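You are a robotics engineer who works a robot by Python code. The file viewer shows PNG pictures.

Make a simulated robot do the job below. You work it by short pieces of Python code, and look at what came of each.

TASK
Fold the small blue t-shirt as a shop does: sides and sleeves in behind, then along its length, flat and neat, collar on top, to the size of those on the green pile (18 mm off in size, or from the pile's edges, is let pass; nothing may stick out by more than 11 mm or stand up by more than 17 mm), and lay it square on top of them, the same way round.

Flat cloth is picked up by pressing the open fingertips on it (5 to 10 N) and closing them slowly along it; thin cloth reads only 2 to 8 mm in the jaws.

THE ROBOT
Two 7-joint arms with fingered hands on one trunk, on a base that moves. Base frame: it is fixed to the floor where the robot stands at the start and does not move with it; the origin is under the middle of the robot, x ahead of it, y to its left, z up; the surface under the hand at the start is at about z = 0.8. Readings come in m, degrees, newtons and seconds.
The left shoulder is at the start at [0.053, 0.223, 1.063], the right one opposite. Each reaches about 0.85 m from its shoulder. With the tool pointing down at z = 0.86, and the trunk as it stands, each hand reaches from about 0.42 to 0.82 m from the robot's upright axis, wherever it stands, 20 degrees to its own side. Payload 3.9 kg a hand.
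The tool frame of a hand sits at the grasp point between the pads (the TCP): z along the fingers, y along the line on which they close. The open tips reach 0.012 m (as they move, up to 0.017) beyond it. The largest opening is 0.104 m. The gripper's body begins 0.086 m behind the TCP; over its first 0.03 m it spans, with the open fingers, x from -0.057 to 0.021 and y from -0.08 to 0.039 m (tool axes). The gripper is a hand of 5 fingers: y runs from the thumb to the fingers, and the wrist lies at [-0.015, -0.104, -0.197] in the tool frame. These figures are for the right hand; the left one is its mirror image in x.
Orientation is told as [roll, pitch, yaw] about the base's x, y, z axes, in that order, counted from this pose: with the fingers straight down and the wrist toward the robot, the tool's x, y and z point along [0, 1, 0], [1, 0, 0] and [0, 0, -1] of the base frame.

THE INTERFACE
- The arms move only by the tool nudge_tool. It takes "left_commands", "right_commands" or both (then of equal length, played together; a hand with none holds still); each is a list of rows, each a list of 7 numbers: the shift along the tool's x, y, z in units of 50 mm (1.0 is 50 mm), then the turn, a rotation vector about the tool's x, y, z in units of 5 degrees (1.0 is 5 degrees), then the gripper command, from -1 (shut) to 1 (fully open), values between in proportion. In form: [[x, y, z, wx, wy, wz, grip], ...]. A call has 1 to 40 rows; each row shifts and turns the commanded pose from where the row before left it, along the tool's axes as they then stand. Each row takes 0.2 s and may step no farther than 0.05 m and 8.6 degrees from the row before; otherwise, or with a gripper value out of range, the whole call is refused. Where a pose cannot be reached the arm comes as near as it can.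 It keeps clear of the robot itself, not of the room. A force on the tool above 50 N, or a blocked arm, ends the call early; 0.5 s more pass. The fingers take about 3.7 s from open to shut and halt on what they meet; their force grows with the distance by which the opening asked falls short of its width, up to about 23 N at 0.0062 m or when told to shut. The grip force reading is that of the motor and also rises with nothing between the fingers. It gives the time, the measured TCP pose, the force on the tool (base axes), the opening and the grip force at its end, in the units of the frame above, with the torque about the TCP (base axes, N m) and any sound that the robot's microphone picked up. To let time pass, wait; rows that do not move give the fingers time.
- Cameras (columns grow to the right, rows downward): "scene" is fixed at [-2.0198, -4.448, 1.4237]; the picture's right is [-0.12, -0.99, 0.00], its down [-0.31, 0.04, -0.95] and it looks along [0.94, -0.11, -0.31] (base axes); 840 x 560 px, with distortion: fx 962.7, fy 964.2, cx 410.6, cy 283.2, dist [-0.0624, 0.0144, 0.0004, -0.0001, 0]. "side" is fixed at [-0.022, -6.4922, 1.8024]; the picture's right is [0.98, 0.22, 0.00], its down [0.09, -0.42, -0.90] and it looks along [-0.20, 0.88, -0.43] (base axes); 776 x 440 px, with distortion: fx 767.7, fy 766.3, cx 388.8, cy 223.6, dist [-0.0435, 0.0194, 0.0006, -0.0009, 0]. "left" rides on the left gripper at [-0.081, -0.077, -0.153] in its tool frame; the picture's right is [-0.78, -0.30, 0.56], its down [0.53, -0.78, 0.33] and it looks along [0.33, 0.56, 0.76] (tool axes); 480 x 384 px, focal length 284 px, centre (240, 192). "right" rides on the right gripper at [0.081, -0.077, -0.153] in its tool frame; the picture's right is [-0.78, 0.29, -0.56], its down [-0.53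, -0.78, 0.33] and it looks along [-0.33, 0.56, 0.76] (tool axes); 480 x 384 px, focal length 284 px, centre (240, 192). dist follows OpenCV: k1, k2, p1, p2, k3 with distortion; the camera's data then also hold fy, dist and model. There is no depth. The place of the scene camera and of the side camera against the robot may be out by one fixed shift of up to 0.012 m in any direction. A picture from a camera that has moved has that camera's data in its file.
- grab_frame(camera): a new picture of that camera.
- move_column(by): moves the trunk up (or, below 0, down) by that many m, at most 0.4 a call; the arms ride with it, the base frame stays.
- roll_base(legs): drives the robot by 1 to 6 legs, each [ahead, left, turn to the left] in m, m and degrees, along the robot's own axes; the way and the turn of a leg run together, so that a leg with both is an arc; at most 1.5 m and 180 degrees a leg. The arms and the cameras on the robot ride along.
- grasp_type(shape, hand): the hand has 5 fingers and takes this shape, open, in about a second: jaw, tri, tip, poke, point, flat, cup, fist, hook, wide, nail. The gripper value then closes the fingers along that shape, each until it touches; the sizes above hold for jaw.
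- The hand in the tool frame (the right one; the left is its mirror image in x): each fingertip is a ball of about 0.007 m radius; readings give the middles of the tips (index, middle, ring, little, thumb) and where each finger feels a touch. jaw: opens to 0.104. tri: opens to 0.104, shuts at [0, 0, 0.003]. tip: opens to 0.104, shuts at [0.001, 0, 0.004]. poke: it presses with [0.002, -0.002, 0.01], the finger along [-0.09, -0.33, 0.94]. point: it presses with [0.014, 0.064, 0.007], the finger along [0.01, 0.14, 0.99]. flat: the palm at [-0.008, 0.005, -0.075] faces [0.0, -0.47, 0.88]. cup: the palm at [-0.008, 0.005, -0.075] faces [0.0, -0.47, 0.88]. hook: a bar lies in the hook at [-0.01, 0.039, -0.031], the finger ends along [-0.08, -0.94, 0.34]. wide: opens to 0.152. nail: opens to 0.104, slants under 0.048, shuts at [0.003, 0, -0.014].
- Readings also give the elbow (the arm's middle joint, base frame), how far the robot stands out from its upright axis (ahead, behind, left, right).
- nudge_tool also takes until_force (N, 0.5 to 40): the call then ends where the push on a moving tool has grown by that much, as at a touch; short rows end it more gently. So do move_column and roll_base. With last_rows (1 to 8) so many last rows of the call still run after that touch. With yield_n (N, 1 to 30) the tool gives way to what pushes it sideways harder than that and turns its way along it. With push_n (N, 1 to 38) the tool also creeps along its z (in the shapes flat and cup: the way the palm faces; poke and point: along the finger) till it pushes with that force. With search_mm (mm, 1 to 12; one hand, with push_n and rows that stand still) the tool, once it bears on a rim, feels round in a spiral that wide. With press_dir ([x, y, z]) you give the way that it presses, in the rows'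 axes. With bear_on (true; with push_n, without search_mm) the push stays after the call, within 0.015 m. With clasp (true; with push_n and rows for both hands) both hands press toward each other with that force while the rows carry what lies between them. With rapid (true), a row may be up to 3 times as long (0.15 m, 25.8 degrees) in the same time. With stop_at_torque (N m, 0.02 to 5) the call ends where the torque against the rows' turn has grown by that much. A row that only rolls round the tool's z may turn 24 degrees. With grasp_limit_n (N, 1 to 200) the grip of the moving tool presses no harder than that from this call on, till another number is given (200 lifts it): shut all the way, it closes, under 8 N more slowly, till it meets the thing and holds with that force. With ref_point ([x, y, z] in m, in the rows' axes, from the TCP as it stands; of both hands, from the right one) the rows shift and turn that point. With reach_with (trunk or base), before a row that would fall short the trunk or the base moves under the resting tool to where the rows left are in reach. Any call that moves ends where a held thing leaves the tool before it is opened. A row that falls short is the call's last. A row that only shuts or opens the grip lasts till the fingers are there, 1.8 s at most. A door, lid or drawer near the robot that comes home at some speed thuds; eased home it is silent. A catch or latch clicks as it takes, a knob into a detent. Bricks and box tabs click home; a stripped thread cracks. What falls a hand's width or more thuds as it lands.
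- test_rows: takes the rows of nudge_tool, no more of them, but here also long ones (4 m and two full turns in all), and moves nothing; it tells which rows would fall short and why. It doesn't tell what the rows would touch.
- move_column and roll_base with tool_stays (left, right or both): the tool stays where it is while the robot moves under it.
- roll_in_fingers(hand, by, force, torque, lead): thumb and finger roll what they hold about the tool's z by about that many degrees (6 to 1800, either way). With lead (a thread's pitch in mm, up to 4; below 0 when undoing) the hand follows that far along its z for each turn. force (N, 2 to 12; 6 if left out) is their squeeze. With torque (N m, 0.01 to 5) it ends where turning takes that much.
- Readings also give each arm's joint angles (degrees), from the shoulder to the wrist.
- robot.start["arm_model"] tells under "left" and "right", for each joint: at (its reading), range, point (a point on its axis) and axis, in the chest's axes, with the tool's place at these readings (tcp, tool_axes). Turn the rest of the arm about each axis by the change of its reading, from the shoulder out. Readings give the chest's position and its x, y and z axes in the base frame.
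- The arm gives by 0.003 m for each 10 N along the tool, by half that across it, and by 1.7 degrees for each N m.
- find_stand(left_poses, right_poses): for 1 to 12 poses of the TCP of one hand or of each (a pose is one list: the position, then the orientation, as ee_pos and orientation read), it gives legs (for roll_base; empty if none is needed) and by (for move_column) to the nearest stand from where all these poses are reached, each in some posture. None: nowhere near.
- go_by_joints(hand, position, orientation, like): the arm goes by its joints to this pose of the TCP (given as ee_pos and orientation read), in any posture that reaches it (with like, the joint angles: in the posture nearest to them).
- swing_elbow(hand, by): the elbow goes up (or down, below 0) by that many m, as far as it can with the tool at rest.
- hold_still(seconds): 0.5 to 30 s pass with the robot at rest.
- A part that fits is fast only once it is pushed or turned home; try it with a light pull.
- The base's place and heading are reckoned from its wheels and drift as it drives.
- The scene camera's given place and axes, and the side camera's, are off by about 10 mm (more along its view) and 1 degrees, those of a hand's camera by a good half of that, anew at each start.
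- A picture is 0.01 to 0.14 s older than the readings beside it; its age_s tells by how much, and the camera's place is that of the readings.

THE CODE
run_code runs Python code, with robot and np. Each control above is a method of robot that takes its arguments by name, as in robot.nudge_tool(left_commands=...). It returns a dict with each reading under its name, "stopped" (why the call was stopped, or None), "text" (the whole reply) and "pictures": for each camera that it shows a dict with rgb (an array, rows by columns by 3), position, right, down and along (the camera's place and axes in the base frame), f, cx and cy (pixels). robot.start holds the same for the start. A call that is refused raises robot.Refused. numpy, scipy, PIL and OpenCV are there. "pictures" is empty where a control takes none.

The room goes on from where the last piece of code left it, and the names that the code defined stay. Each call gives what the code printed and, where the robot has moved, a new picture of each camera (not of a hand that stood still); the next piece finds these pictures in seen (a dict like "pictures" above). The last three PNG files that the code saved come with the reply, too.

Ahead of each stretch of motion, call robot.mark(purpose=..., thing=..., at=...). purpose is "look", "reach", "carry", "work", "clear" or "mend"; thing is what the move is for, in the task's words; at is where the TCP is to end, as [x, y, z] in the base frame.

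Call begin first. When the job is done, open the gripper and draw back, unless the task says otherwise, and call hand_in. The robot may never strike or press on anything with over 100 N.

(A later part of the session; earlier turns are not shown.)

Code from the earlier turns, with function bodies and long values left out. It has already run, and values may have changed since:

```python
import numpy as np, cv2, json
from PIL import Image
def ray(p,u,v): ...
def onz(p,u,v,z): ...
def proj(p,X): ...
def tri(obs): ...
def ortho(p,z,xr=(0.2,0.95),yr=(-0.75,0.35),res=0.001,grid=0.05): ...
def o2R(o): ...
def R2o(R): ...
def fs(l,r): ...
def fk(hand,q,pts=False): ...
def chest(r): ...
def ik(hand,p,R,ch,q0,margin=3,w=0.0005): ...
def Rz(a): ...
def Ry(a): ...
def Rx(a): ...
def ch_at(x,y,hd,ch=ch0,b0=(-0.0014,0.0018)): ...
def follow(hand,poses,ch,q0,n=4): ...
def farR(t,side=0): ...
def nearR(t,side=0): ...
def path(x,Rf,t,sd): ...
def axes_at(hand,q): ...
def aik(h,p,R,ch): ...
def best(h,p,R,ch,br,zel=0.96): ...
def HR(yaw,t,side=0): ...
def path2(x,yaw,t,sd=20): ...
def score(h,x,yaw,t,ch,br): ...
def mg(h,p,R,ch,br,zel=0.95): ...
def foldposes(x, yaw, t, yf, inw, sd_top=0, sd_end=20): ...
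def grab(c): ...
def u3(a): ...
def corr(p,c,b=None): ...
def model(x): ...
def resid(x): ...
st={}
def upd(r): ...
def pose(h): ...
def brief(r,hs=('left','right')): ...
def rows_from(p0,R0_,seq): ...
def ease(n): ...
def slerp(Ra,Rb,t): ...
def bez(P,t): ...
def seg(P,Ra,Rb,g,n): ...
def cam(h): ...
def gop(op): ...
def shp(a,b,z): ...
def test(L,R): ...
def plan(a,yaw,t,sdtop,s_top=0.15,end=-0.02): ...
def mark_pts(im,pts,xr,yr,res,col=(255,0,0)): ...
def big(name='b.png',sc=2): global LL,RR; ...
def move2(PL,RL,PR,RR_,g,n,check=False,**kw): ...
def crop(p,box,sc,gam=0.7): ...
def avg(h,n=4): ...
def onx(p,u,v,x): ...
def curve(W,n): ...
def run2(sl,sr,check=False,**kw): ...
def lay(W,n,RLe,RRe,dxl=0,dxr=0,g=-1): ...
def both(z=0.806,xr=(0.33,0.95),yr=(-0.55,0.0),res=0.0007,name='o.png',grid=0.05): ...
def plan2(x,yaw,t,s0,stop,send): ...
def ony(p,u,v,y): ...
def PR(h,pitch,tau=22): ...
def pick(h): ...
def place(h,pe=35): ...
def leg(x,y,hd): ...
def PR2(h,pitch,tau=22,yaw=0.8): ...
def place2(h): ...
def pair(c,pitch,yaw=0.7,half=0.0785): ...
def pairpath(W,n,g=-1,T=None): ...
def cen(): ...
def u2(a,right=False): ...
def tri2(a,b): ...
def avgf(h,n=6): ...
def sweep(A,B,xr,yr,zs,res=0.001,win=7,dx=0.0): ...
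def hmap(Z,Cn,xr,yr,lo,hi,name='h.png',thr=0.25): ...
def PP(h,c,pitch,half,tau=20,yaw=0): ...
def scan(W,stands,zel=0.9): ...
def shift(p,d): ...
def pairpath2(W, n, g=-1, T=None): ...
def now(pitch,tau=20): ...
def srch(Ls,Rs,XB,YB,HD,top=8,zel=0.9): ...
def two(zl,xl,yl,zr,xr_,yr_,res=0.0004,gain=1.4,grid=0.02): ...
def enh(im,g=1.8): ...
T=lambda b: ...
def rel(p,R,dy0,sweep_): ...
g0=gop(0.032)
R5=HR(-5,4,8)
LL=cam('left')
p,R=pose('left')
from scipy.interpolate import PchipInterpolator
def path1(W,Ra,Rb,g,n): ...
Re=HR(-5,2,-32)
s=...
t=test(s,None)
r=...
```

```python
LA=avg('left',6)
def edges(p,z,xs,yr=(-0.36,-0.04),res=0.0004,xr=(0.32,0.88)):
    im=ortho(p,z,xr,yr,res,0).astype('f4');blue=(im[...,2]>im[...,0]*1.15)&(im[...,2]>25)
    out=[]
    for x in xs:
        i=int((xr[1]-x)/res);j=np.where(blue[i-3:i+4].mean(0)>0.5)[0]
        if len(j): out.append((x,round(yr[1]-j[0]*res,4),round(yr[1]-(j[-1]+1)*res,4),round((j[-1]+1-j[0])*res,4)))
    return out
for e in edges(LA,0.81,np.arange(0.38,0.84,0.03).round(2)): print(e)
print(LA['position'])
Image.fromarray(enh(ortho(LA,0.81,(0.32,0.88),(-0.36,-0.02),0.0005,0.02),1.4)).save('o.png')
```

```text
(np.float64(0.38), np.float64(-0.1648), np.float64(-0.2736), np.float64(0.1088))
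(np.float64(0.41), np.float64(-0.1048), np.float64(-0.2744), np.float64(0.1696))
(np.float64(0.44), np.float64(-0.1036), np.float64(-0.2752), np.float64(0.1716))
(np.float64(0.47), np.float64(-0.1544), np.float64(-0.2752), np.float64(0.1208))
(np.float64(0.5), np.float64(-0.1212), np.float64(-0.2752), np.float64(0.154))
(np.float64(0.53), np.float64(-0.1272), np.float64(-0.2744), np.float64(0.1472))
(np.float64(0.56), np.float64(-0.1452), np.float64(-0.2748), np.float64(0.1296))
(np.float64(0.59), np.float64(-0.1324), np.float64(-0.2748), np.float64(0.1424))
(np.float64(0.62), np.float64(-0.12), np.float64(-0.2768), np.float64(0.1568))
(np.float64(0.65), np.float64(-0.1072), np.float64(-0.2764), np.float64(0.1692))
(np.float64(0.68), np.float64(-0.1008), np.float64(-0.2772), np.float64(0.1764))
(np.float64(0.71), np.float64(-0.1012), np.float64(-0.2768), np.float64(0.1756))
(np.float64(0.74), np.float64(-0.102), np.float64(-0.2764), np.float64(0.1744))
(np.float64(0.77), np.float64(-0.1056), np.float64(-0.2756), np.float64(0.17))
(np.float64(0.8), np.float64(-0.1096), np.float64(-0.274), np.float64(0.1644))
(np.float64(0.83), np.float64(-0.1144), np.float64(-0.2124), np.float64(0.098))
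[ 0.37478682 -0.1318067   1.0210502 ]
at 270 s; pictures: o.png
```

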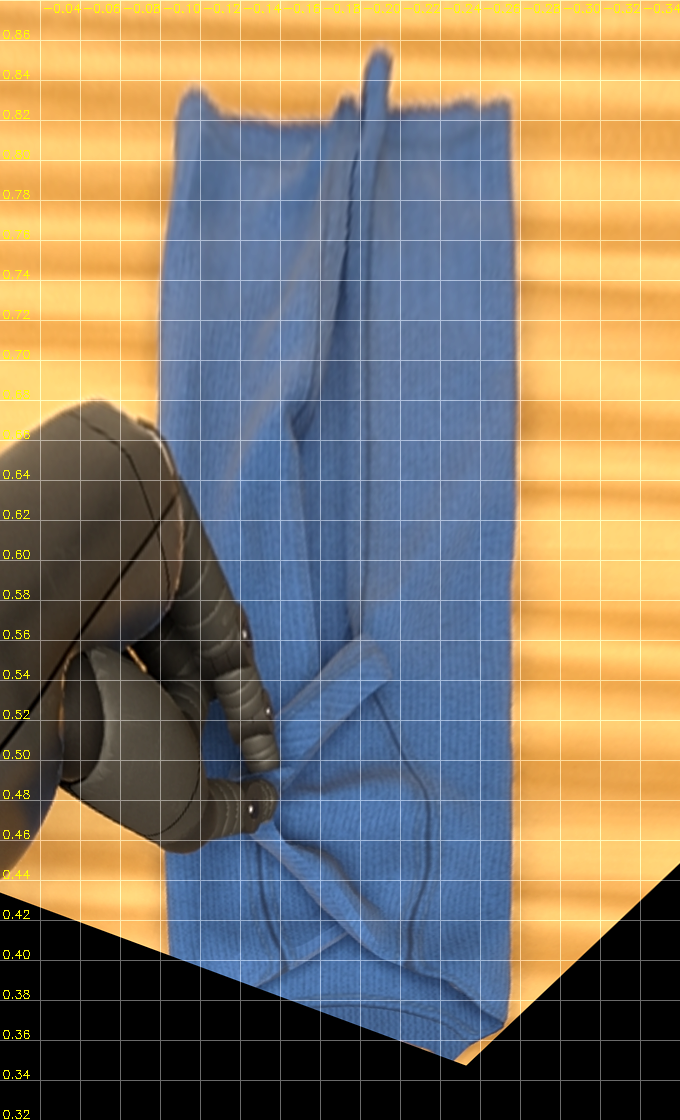

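```python
robot.mark(purpose='mend',thing='right crease of the blue t-shirt, too far in',at=[0.463,-0.172,0.84])
p,R=pose('left')
Rm=HR(-5,2,-10)
s=path1([p,[0.464,-0.19,0.895],[0.468,-0.25,0.918],[0.472,-0.305,0.915]],R,Rm,-1,14)
t=test(s,None);print(t)
if 'short' not in t:
    r=robot.nudge_tool(left_commands=rows_from(p,R,s));brief(r)
    big()
```

```text
every row is in reach
t 273.6 stopped None
  left [0.472, -0.3054, 0.915] [-10.0, -2.7, -4.7] F [0.3, 0.2, -1.0] op 0.0072 gf 10.4 q [80.6, 10.0, -65.7, 117.5, 45.8, -95.7, 70.8] el [0.308, 0.021, 0.971]
  right [0.7695, -0.401, 0.9892] [-8.4, -22.7, 44.7] F [-0.4, 0.3, -0.5] op 0.0312 gf 0.1 q [72.0, 47.1, -35.2, 90.9, 58.8, -63.6, 1.0] el [0.447, -0.689, 0.974]
  | left joints allow a turn about the tool's z of: [220.0, -110.0]
at 274 s; pictures: scene, left, side, b.png
```

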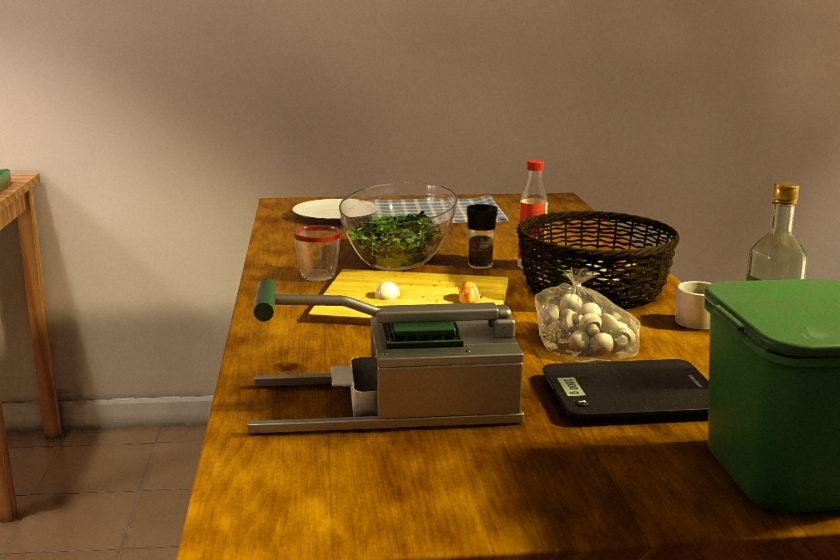

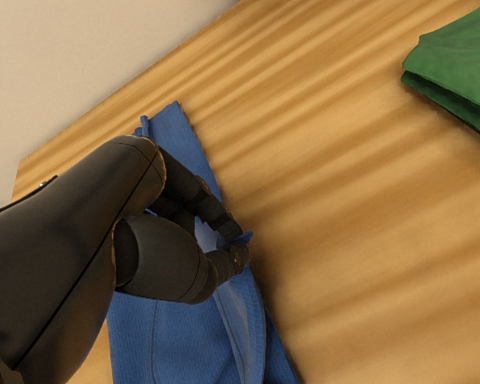

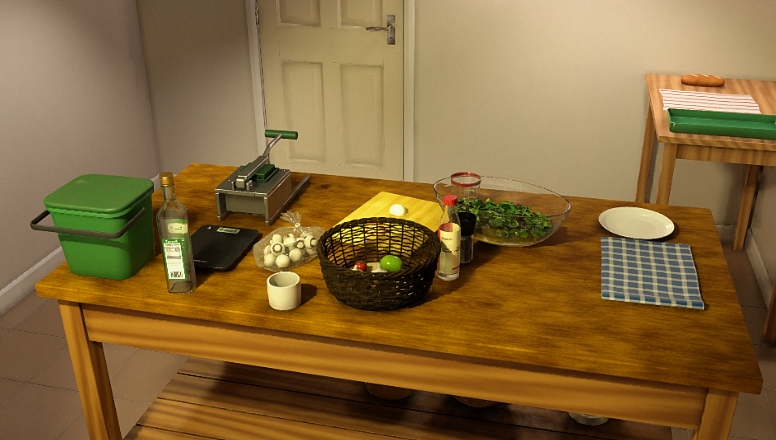

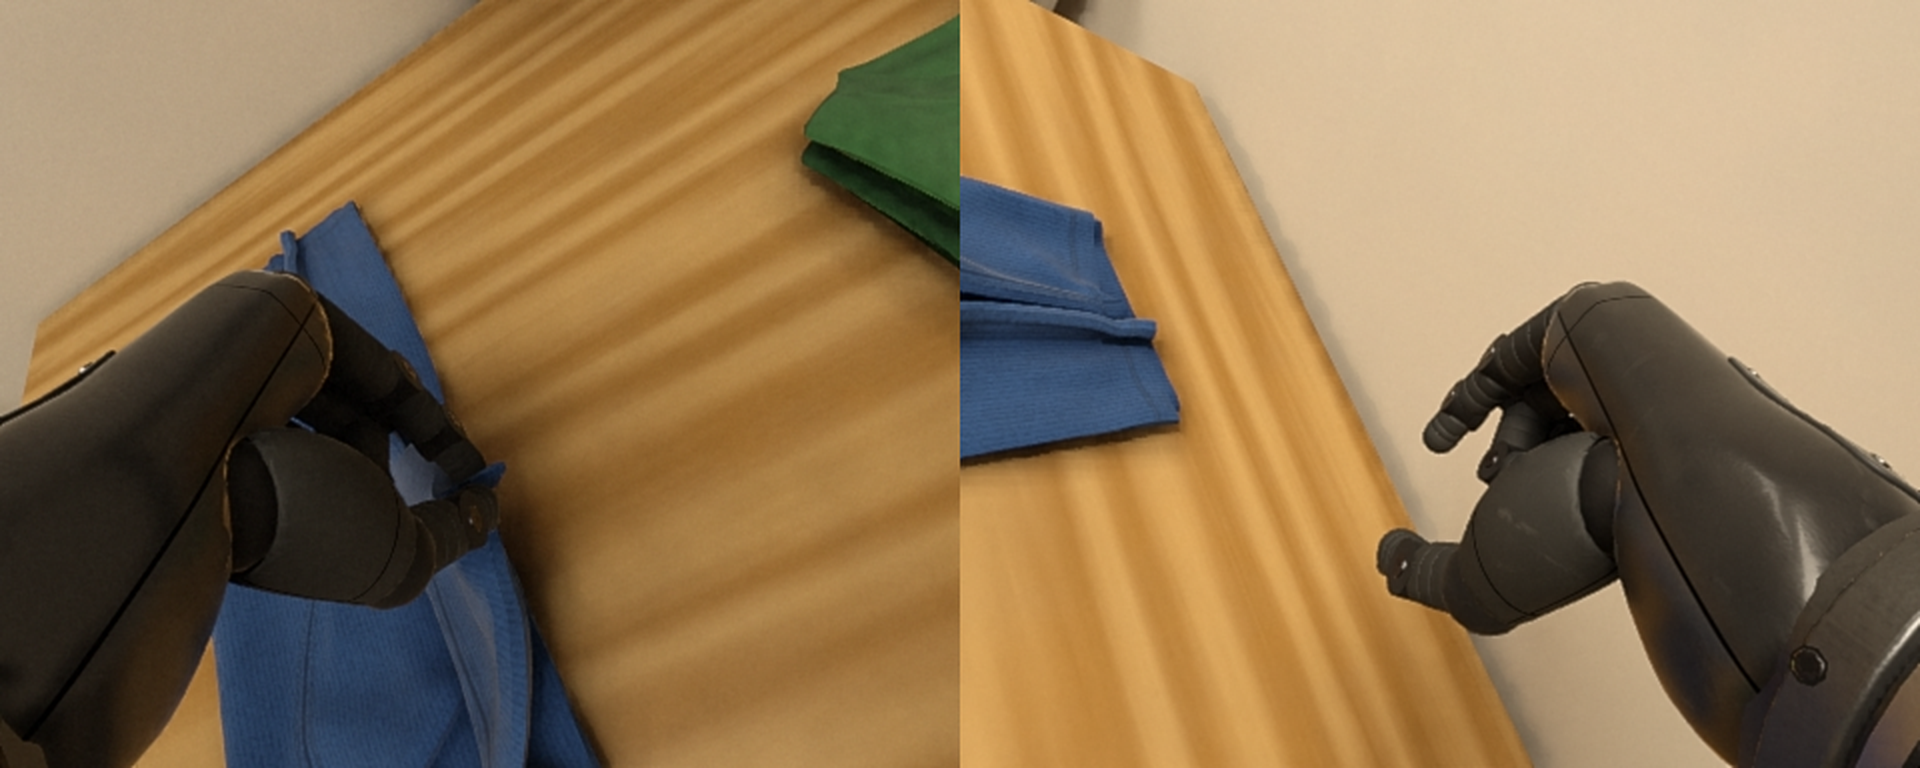

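```python
LA=avg('left',4)
for e in edges(LA,0.81,np.arange(0.38,0.84,0.03).round(2)): print([float(v) for v in e])
print(LA['position'])
Image.fromarray(enh(ortho(LA,0.81,(0.32,0.88),(-0.40,-0.02),0.0005,0.02),1.6)).save('o.png')
```

```text
[0.41, -0.246, -0.2828, 0.0368]
[0.44, -0.1672, -0.282, 0.1148]
[0.47, -0.1032, -0.2808, 0.1776]
[0.5, -0.102, -0.2828, 0.1808]
[0.53, -0.1, -0.2984, 0.1984]
[0.56, -0.1116, -0.26, 0.1484]
[0.59, -0.2416, -0.2816, 0.04]
[0.62, -0.2736, -0.2844, 0.0108]
[0.65, -0.1776, -0.2844, 0.1068]
[0.68, -0.25, -0.2836, 0.0336]
[0.71, -0.2384, -0.2828, 0.0444]
[0.74, -0.2256, -0.2812, 0.0556]
[0.77, -0.2164, -0.2788, 0.0624]
[0.8, -0.1988, -0.2764, 0.0776]
[0.83, -0.2028, -0.214, 0.0112]
[ 0.38525289 -0.35528418  1.070833  ]
at 274 s; pictures: o.png
```

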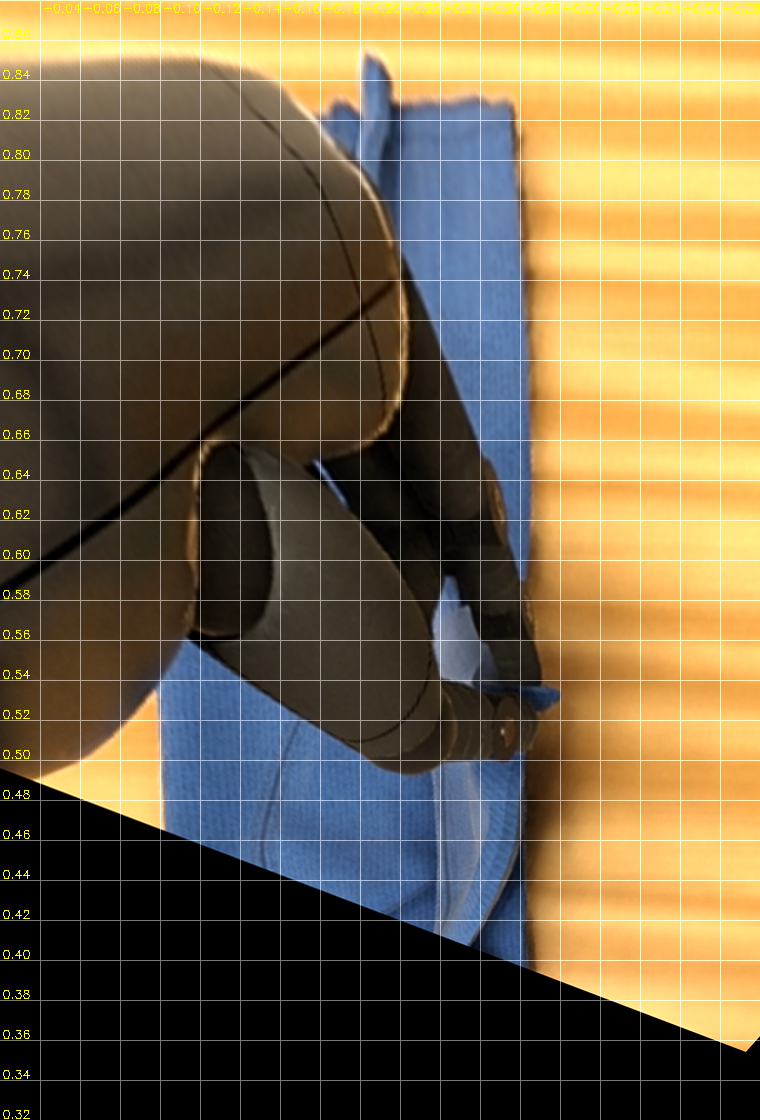

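```python
p,R=pose('left')
s=path1([p,[0.465,-0.34,0.92],[0.462,-0.368,0.915]],R,HR(-5,2,-14),-1,8)
t=test(s,None);print(t)
if 'short' not in t:
    r=robot.nudge_tool(left_commands=rows_from(p,R,s));brief(r)
    LA=avg('left',4)
    for e in edges(LA,0.81,np.arange(0.38,0.84,0.03).round(2)): print([float(v) for v in e])
    Image.fromarray(enh(ortho(LA,0.81,(0.32,0.88),(-0.40,-0.02),0.0005,0.02),1.6)).save('o.png')
```

```text
every row is in reach
t 275.9 stopped None
  left [0.4617, -0.368, 0.9151] [-13.6, -3.0, -4.4] F [0.7, -0.4, -0.7] op 0.0072 gf 10.5 q [83.1, 2.5, -70.7, 114.9, 44.2, -93.8, 79.8] el [0.327, -0.018, 0.983]
  right [0.7695, -0.4011, 0.9892] [-8.4, -22.7, 44.7] F [-0.3, 0.4, -0.1] op 0.0312 gf 0.0 q [71.9, 47.1, -35.2, 90.9, 58.8, -63.5, 1.0] el [0.447, -0.6891, 0.975]
  | left joints allow a turn about the tool's z of: [230.0, -100.0]
[0.41, -0.288, -0.3412, 0.0532]
[0.44, -0.2096, -0.3488, 0.1392]
[0.47, -0.1312, -0.3512, 0.22]
[0.5, -0.164, -0.2572, 0.0932]
[0.53, -0.1836, -0.3348, 0.1512]
[0.56, -0.3068, -0.326, 0.0192]
[0.62, -0.2572, -0.262, 0.0048]
[0.65, -0.326, -0.3316, 0.0056]
[0.68, -0.314, -0.3256, 0.0116]
[0.71, -0.3024, -0.32, 0.0176]
[0.74, -0.2908, -0.314, 0.0232]
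[0.77, -0.2776, -0.3064, 0.0288]
[0.8, -0.2496, -0.3004, 0.0508]
[0.83, -0.1156, -0.2932, 0.1776]
at 276 s; pictures: scene, left, side, o.png
```

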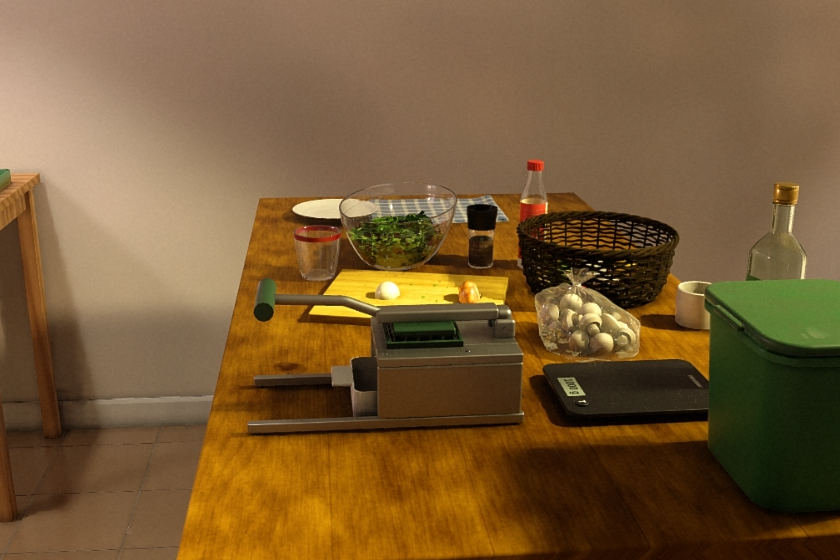

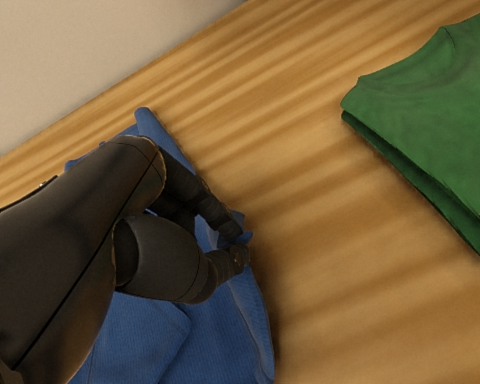

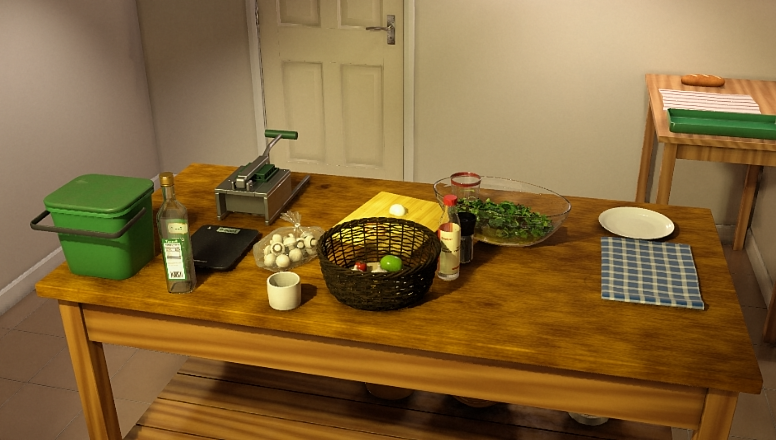

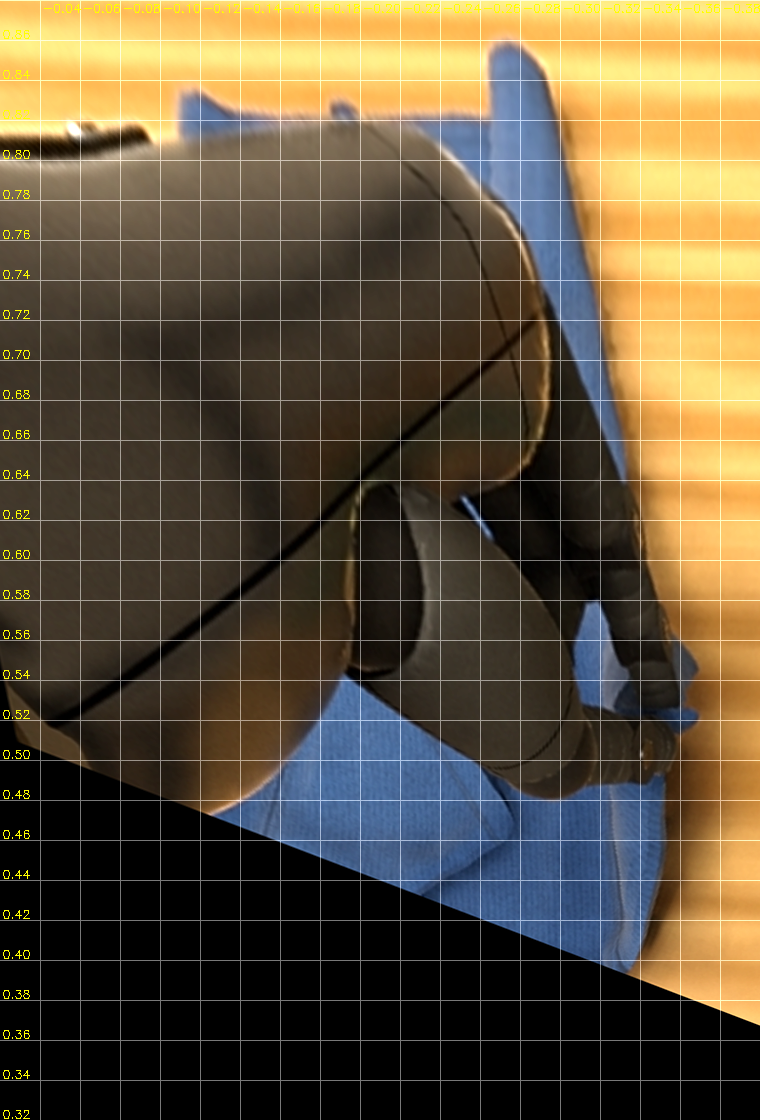

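```python
p,R=pose('left')
s=path1([p,[0.463,-0.30,0.922],[0.463,-0.24,0.912],[0.462,-0.195,0.878],[0.461,-0.180,0.856]],R,HR(-5,2,-32),-1,18)
t=test(s,None);print(t)
if 'short' not in t:
    r=robot.nudge_tool(left_commands=rows_from(p,R,s));brief(r)
    LA=avg('left',4)
    for e in edges(LA,0.81,np.arange(0.38,0.84,0.03).round(2)): print([float(v) for v in e])
    Image.fromarray(enh(ortho(LA,0.81,(0.32,0.88),(-0.40,-0.02),0.0005,0.02),1.4)).save('o.png');big()
```

```text
every row is in reach
t 280.1 stopped None
  left [0.461, -0.1797, 0.8558] [-32.0, -4.3, -3.1] F [1.2, -0.6, -1.3] op 0.0072 gf 10.2 q [59.4, 43.0, -54.8, 123.4, 57.4, -59.7, 57.1] el [0.147, 0.149, 0.914]
  right [0.7693, -0.4006, 0.9893] [-8.4, -22.6, 44.7] F [-0.6, 0.5, -0.1] op 0.0312 gf 0.1 q [71.8, 47.1, -35.2, 90.8, 58.9, -63.5, 0.9] el [0.447, -0.6891, 0.975]
  | left joints allow a turn about the tool's z of: [210.0, -120.0]
[0.38, -0.1996, -0.2916, 0.092]
[0.41, -0.1188, -0.2916, 0.1728]
[0.44, -0.1044, -0.2924, 0.188]
[0.47, -0.0776, -0.2924, 0.2148]
[0.5, -0.1588, -0.2924, 0.1336]
[0.53, -0.1912, -0.2932, 0.102]
[0.56, -0.1824, -0.2932, 0.1108]
[0.59, -0.1688, -0.296, 0.1272]
[0.62, -0.1556, -0.298, 0.1424]
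[0.65, -0.1432, -0.2988, 0.1556]
[0.68, -0.1024, -0.2908, 0.1884]
[0.71, -0.1028, -0.2948, 0.192]
[0.74, -0.1028, -0.3, 0.1972]
[0.77, -0.106, -0.3004, 0.1944]
[0.8, -0.1108, -0.2964, 0.1856]
[0.83, -0.1148, -0.292, 0.1772]
at 281 s; pictures: scene, left, side, o.png, b.png
```

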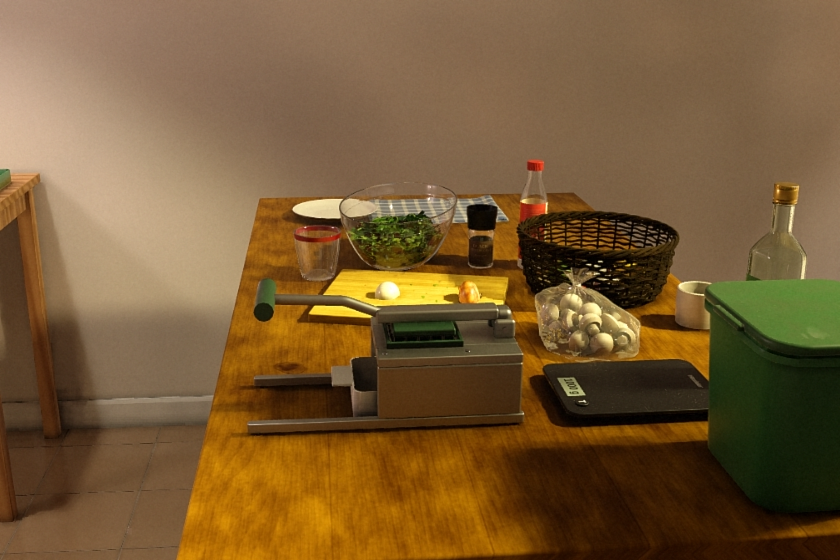

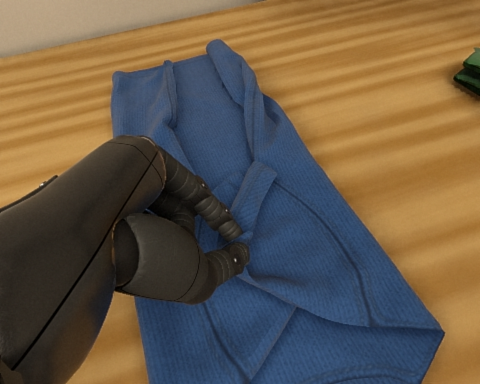

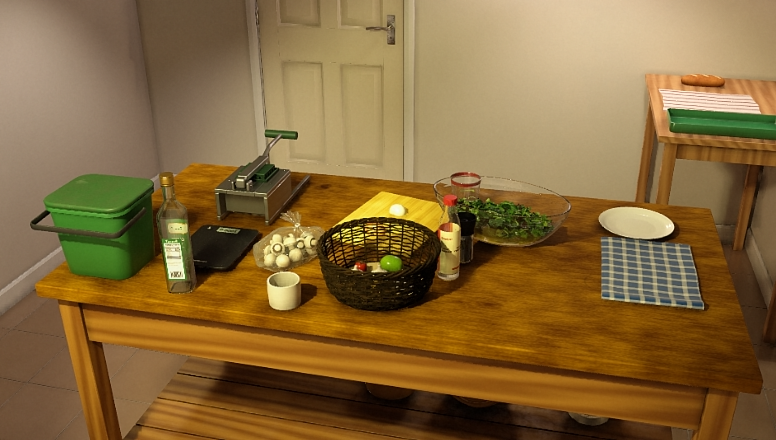

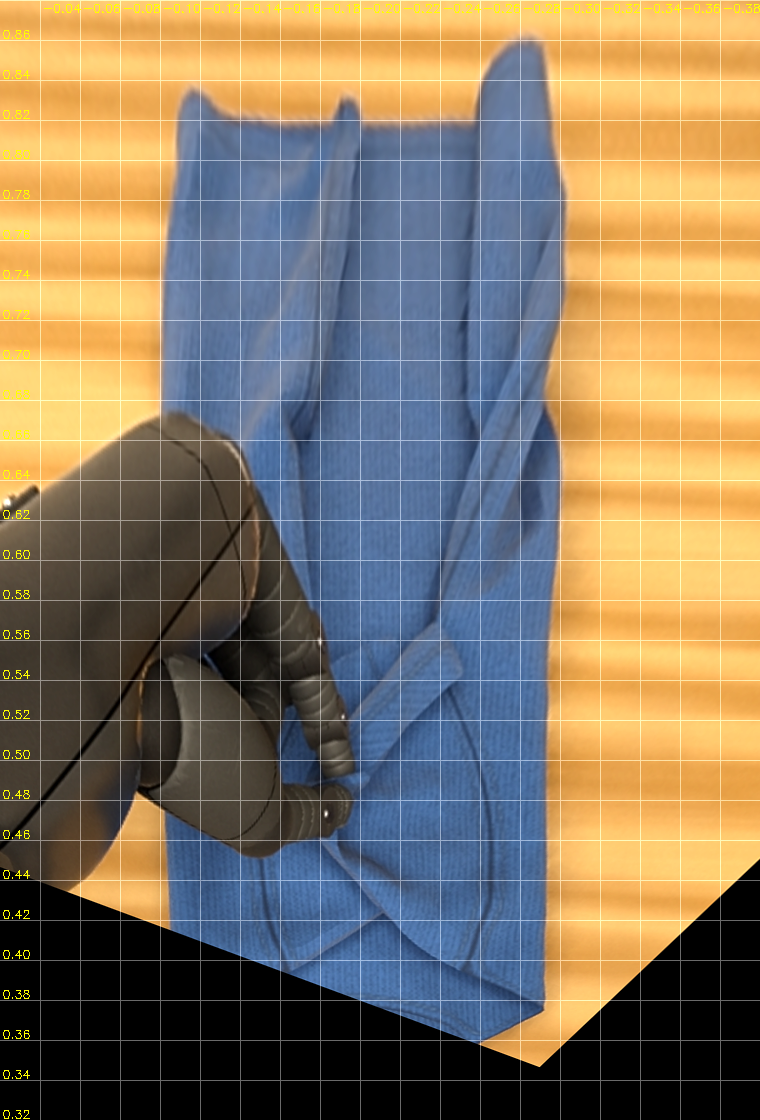

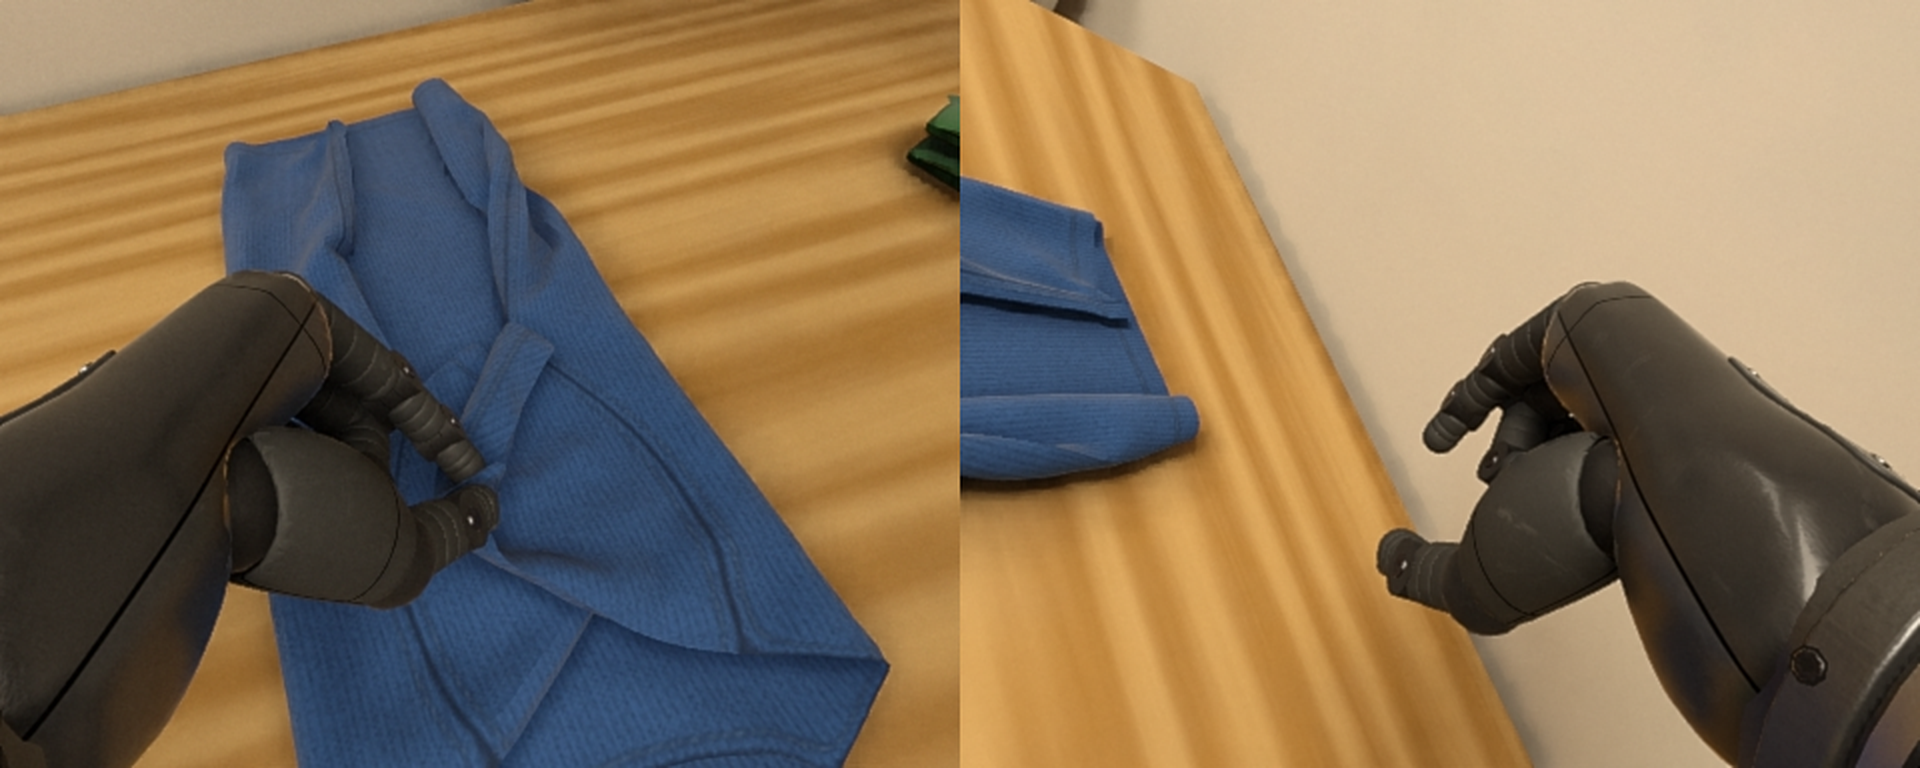

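```python
robot.mark(purpose='mend',thing='rolled hem end of the right flap',at=[0.755,-0.215,0.826])
Rb=HR(0,1,15)
r=move2([[0.461,-0.174,0.837]],HR(-5,2,-35),[[0.76,-0.37,0.92],[0.755,-0.33,0.85]],Rb,(-1,gop(0.075)),14)
if r:
    print(st['right_fingertips']);pr,Rr=pose('right')
    print([ (pr+Rr@np.array(st['right_fingertips'][i])).round(4) for i in (0,4)])
    big(); two(0.81,(0.6,0.88),(-0.36,-0.08),0.81,(0.6,0.88),(-0.36,-0.08))
```

```text
t 284.5 stopped None
  left [0.4608, -0.1735, 0.8375] [-34.6, -4.3, -2.9] F [1.3, -0.6, -1.2] op 0.0072 gf 10.1 q [55.7, 44.7, -54.6, 121.8, 58.5, -54.5, 54.3] el [0.131, 0.151, 0.906]
  right [0.7556, -0.33, 0.8504] [15.0, -0.9, -0.4] F [0.0, -0.4, -0.5] op 0.0762 gf 0.1 q [65.6, 29.7, -38.6, 83.0, 33.5, -80.2, 53.1] el [0.457, -0.601, 0.919]
  | left joints allow a turn about the tool's z of: [200.0, -130.0]
  | right joints allow a turn about the tool's z of: [90.0, -100.0]
[[0.0001, 0.0432, 0.004], [-0.0091, -0.0029, -0.0477], [-0.0245, -0.0067, -0.0544], [-0.0369, -0.0077, -0.0615], [0.0003, -0.0455, 0.0031]]
[array([ 0.7989, -0.3292,  0.8472]), array([ 0.7102, -0.3286,  0.8468])]
at 285 s; pictures: scene, right, left, side, b.png, o.png
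```

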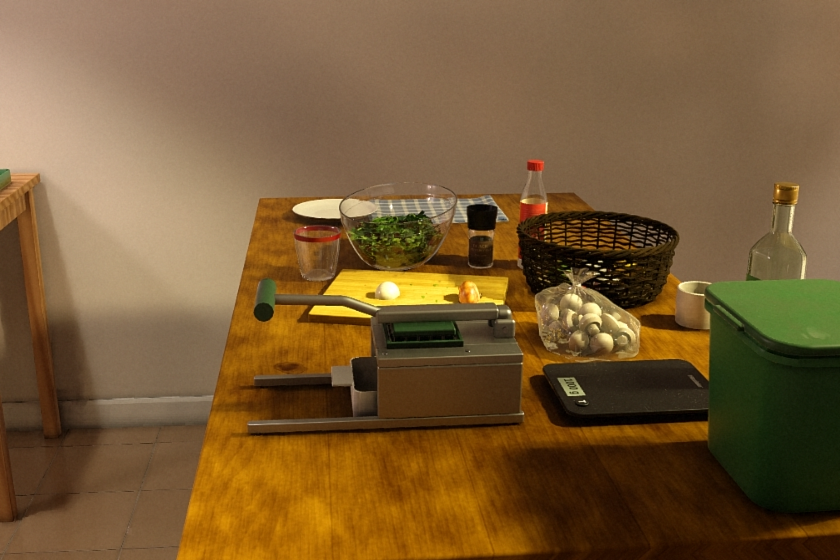

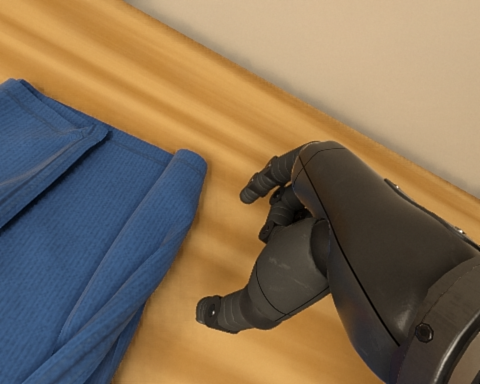

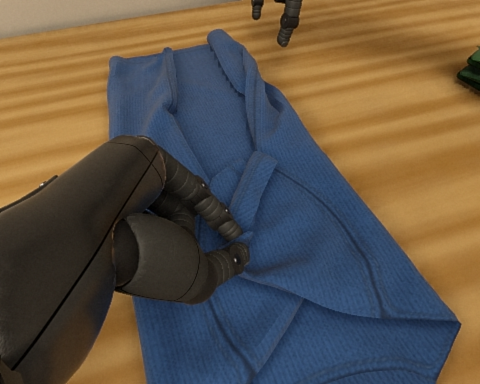

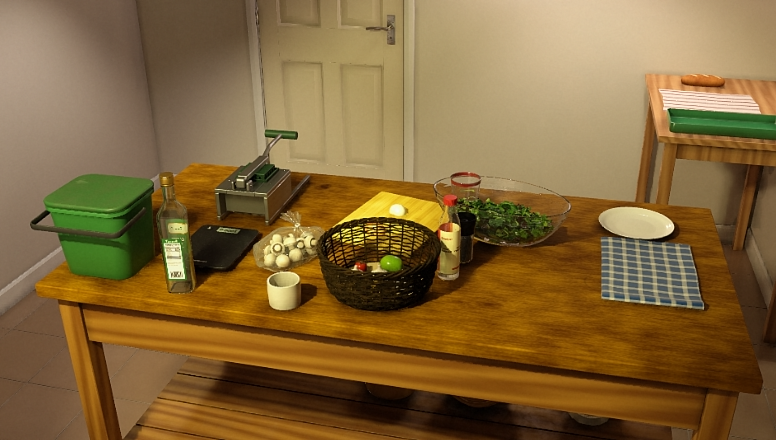

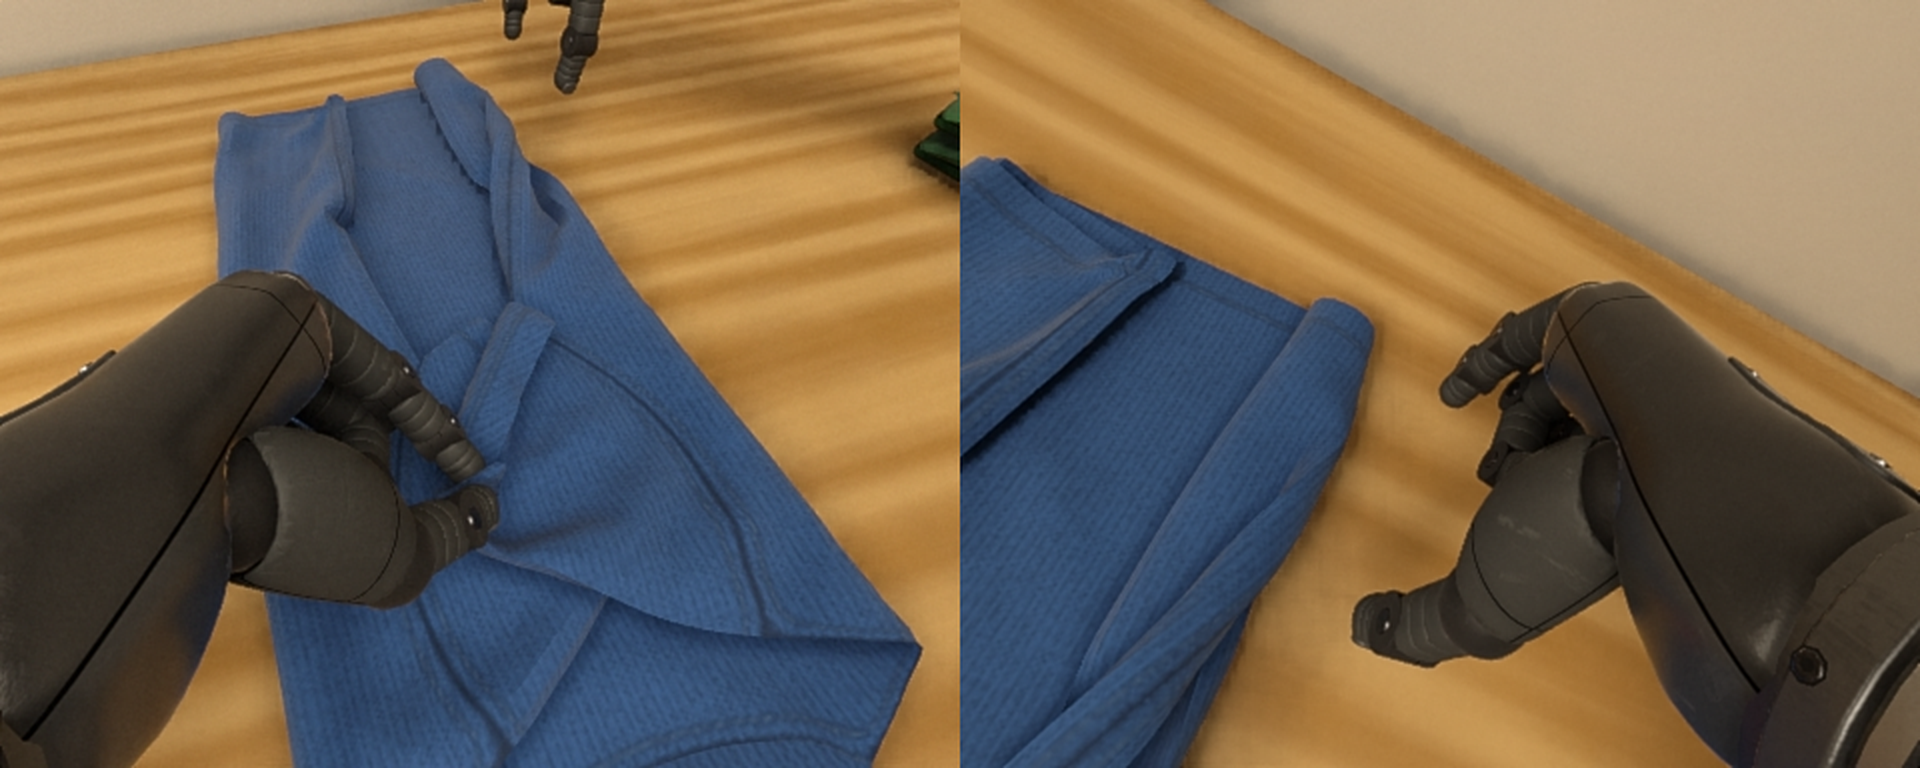

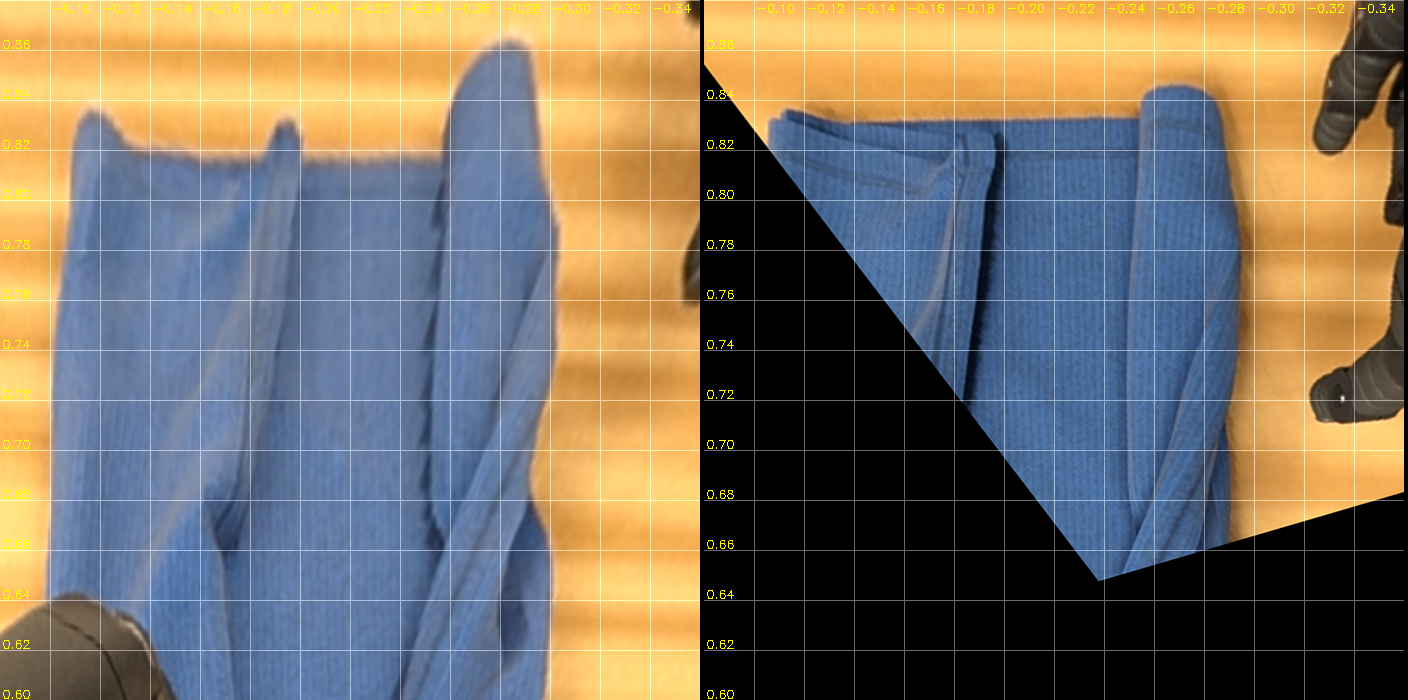

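```python
p,R=pose('right');g=gop(0.075)
s=path1([p,[0.757,-0.316,0.832],[0.757,-0.30,0.8255],[0.757,-0.275,0.826],[0.757,-0.252,0.826]],R,Rb,g,14)
r=robot.nudge_tool(right_commands=rows_from(p,R,s));brief(r)
big(); two(0.81,(0.6,0.88),(-0.36,-0.08),0.81,(0.6,0.88),(-0.36,-0.08))
```

```text
t 287.7 stopped None
  left [0.4607, -0.1732, 0.8375] [-34.6, -4.3, -3.0] F [1.1, -0.6, -1.1] op 0.0072 gf 10.4 q [55.7, 44.7, -54.6, 121.8, 58.5, -54.5, 54.3] el [0.131, 0.151, 0.906]
  right [0.7569, -0.2514, 0.8261] [14.9, -0.9, -0.4] F [-0.2, -0.5, -0.6] op 0.0762 gf 0.1 q [68.2, 19.2, -43.5, 73.4, 27.3, -76.9, 57.0] el [0.463, -0.538, 0.9179]
  | right joints allow a turn about the tool's z of: [70.0, -90.0]
at 288 s; pictures: scene, right, side, b.png, o.png
```

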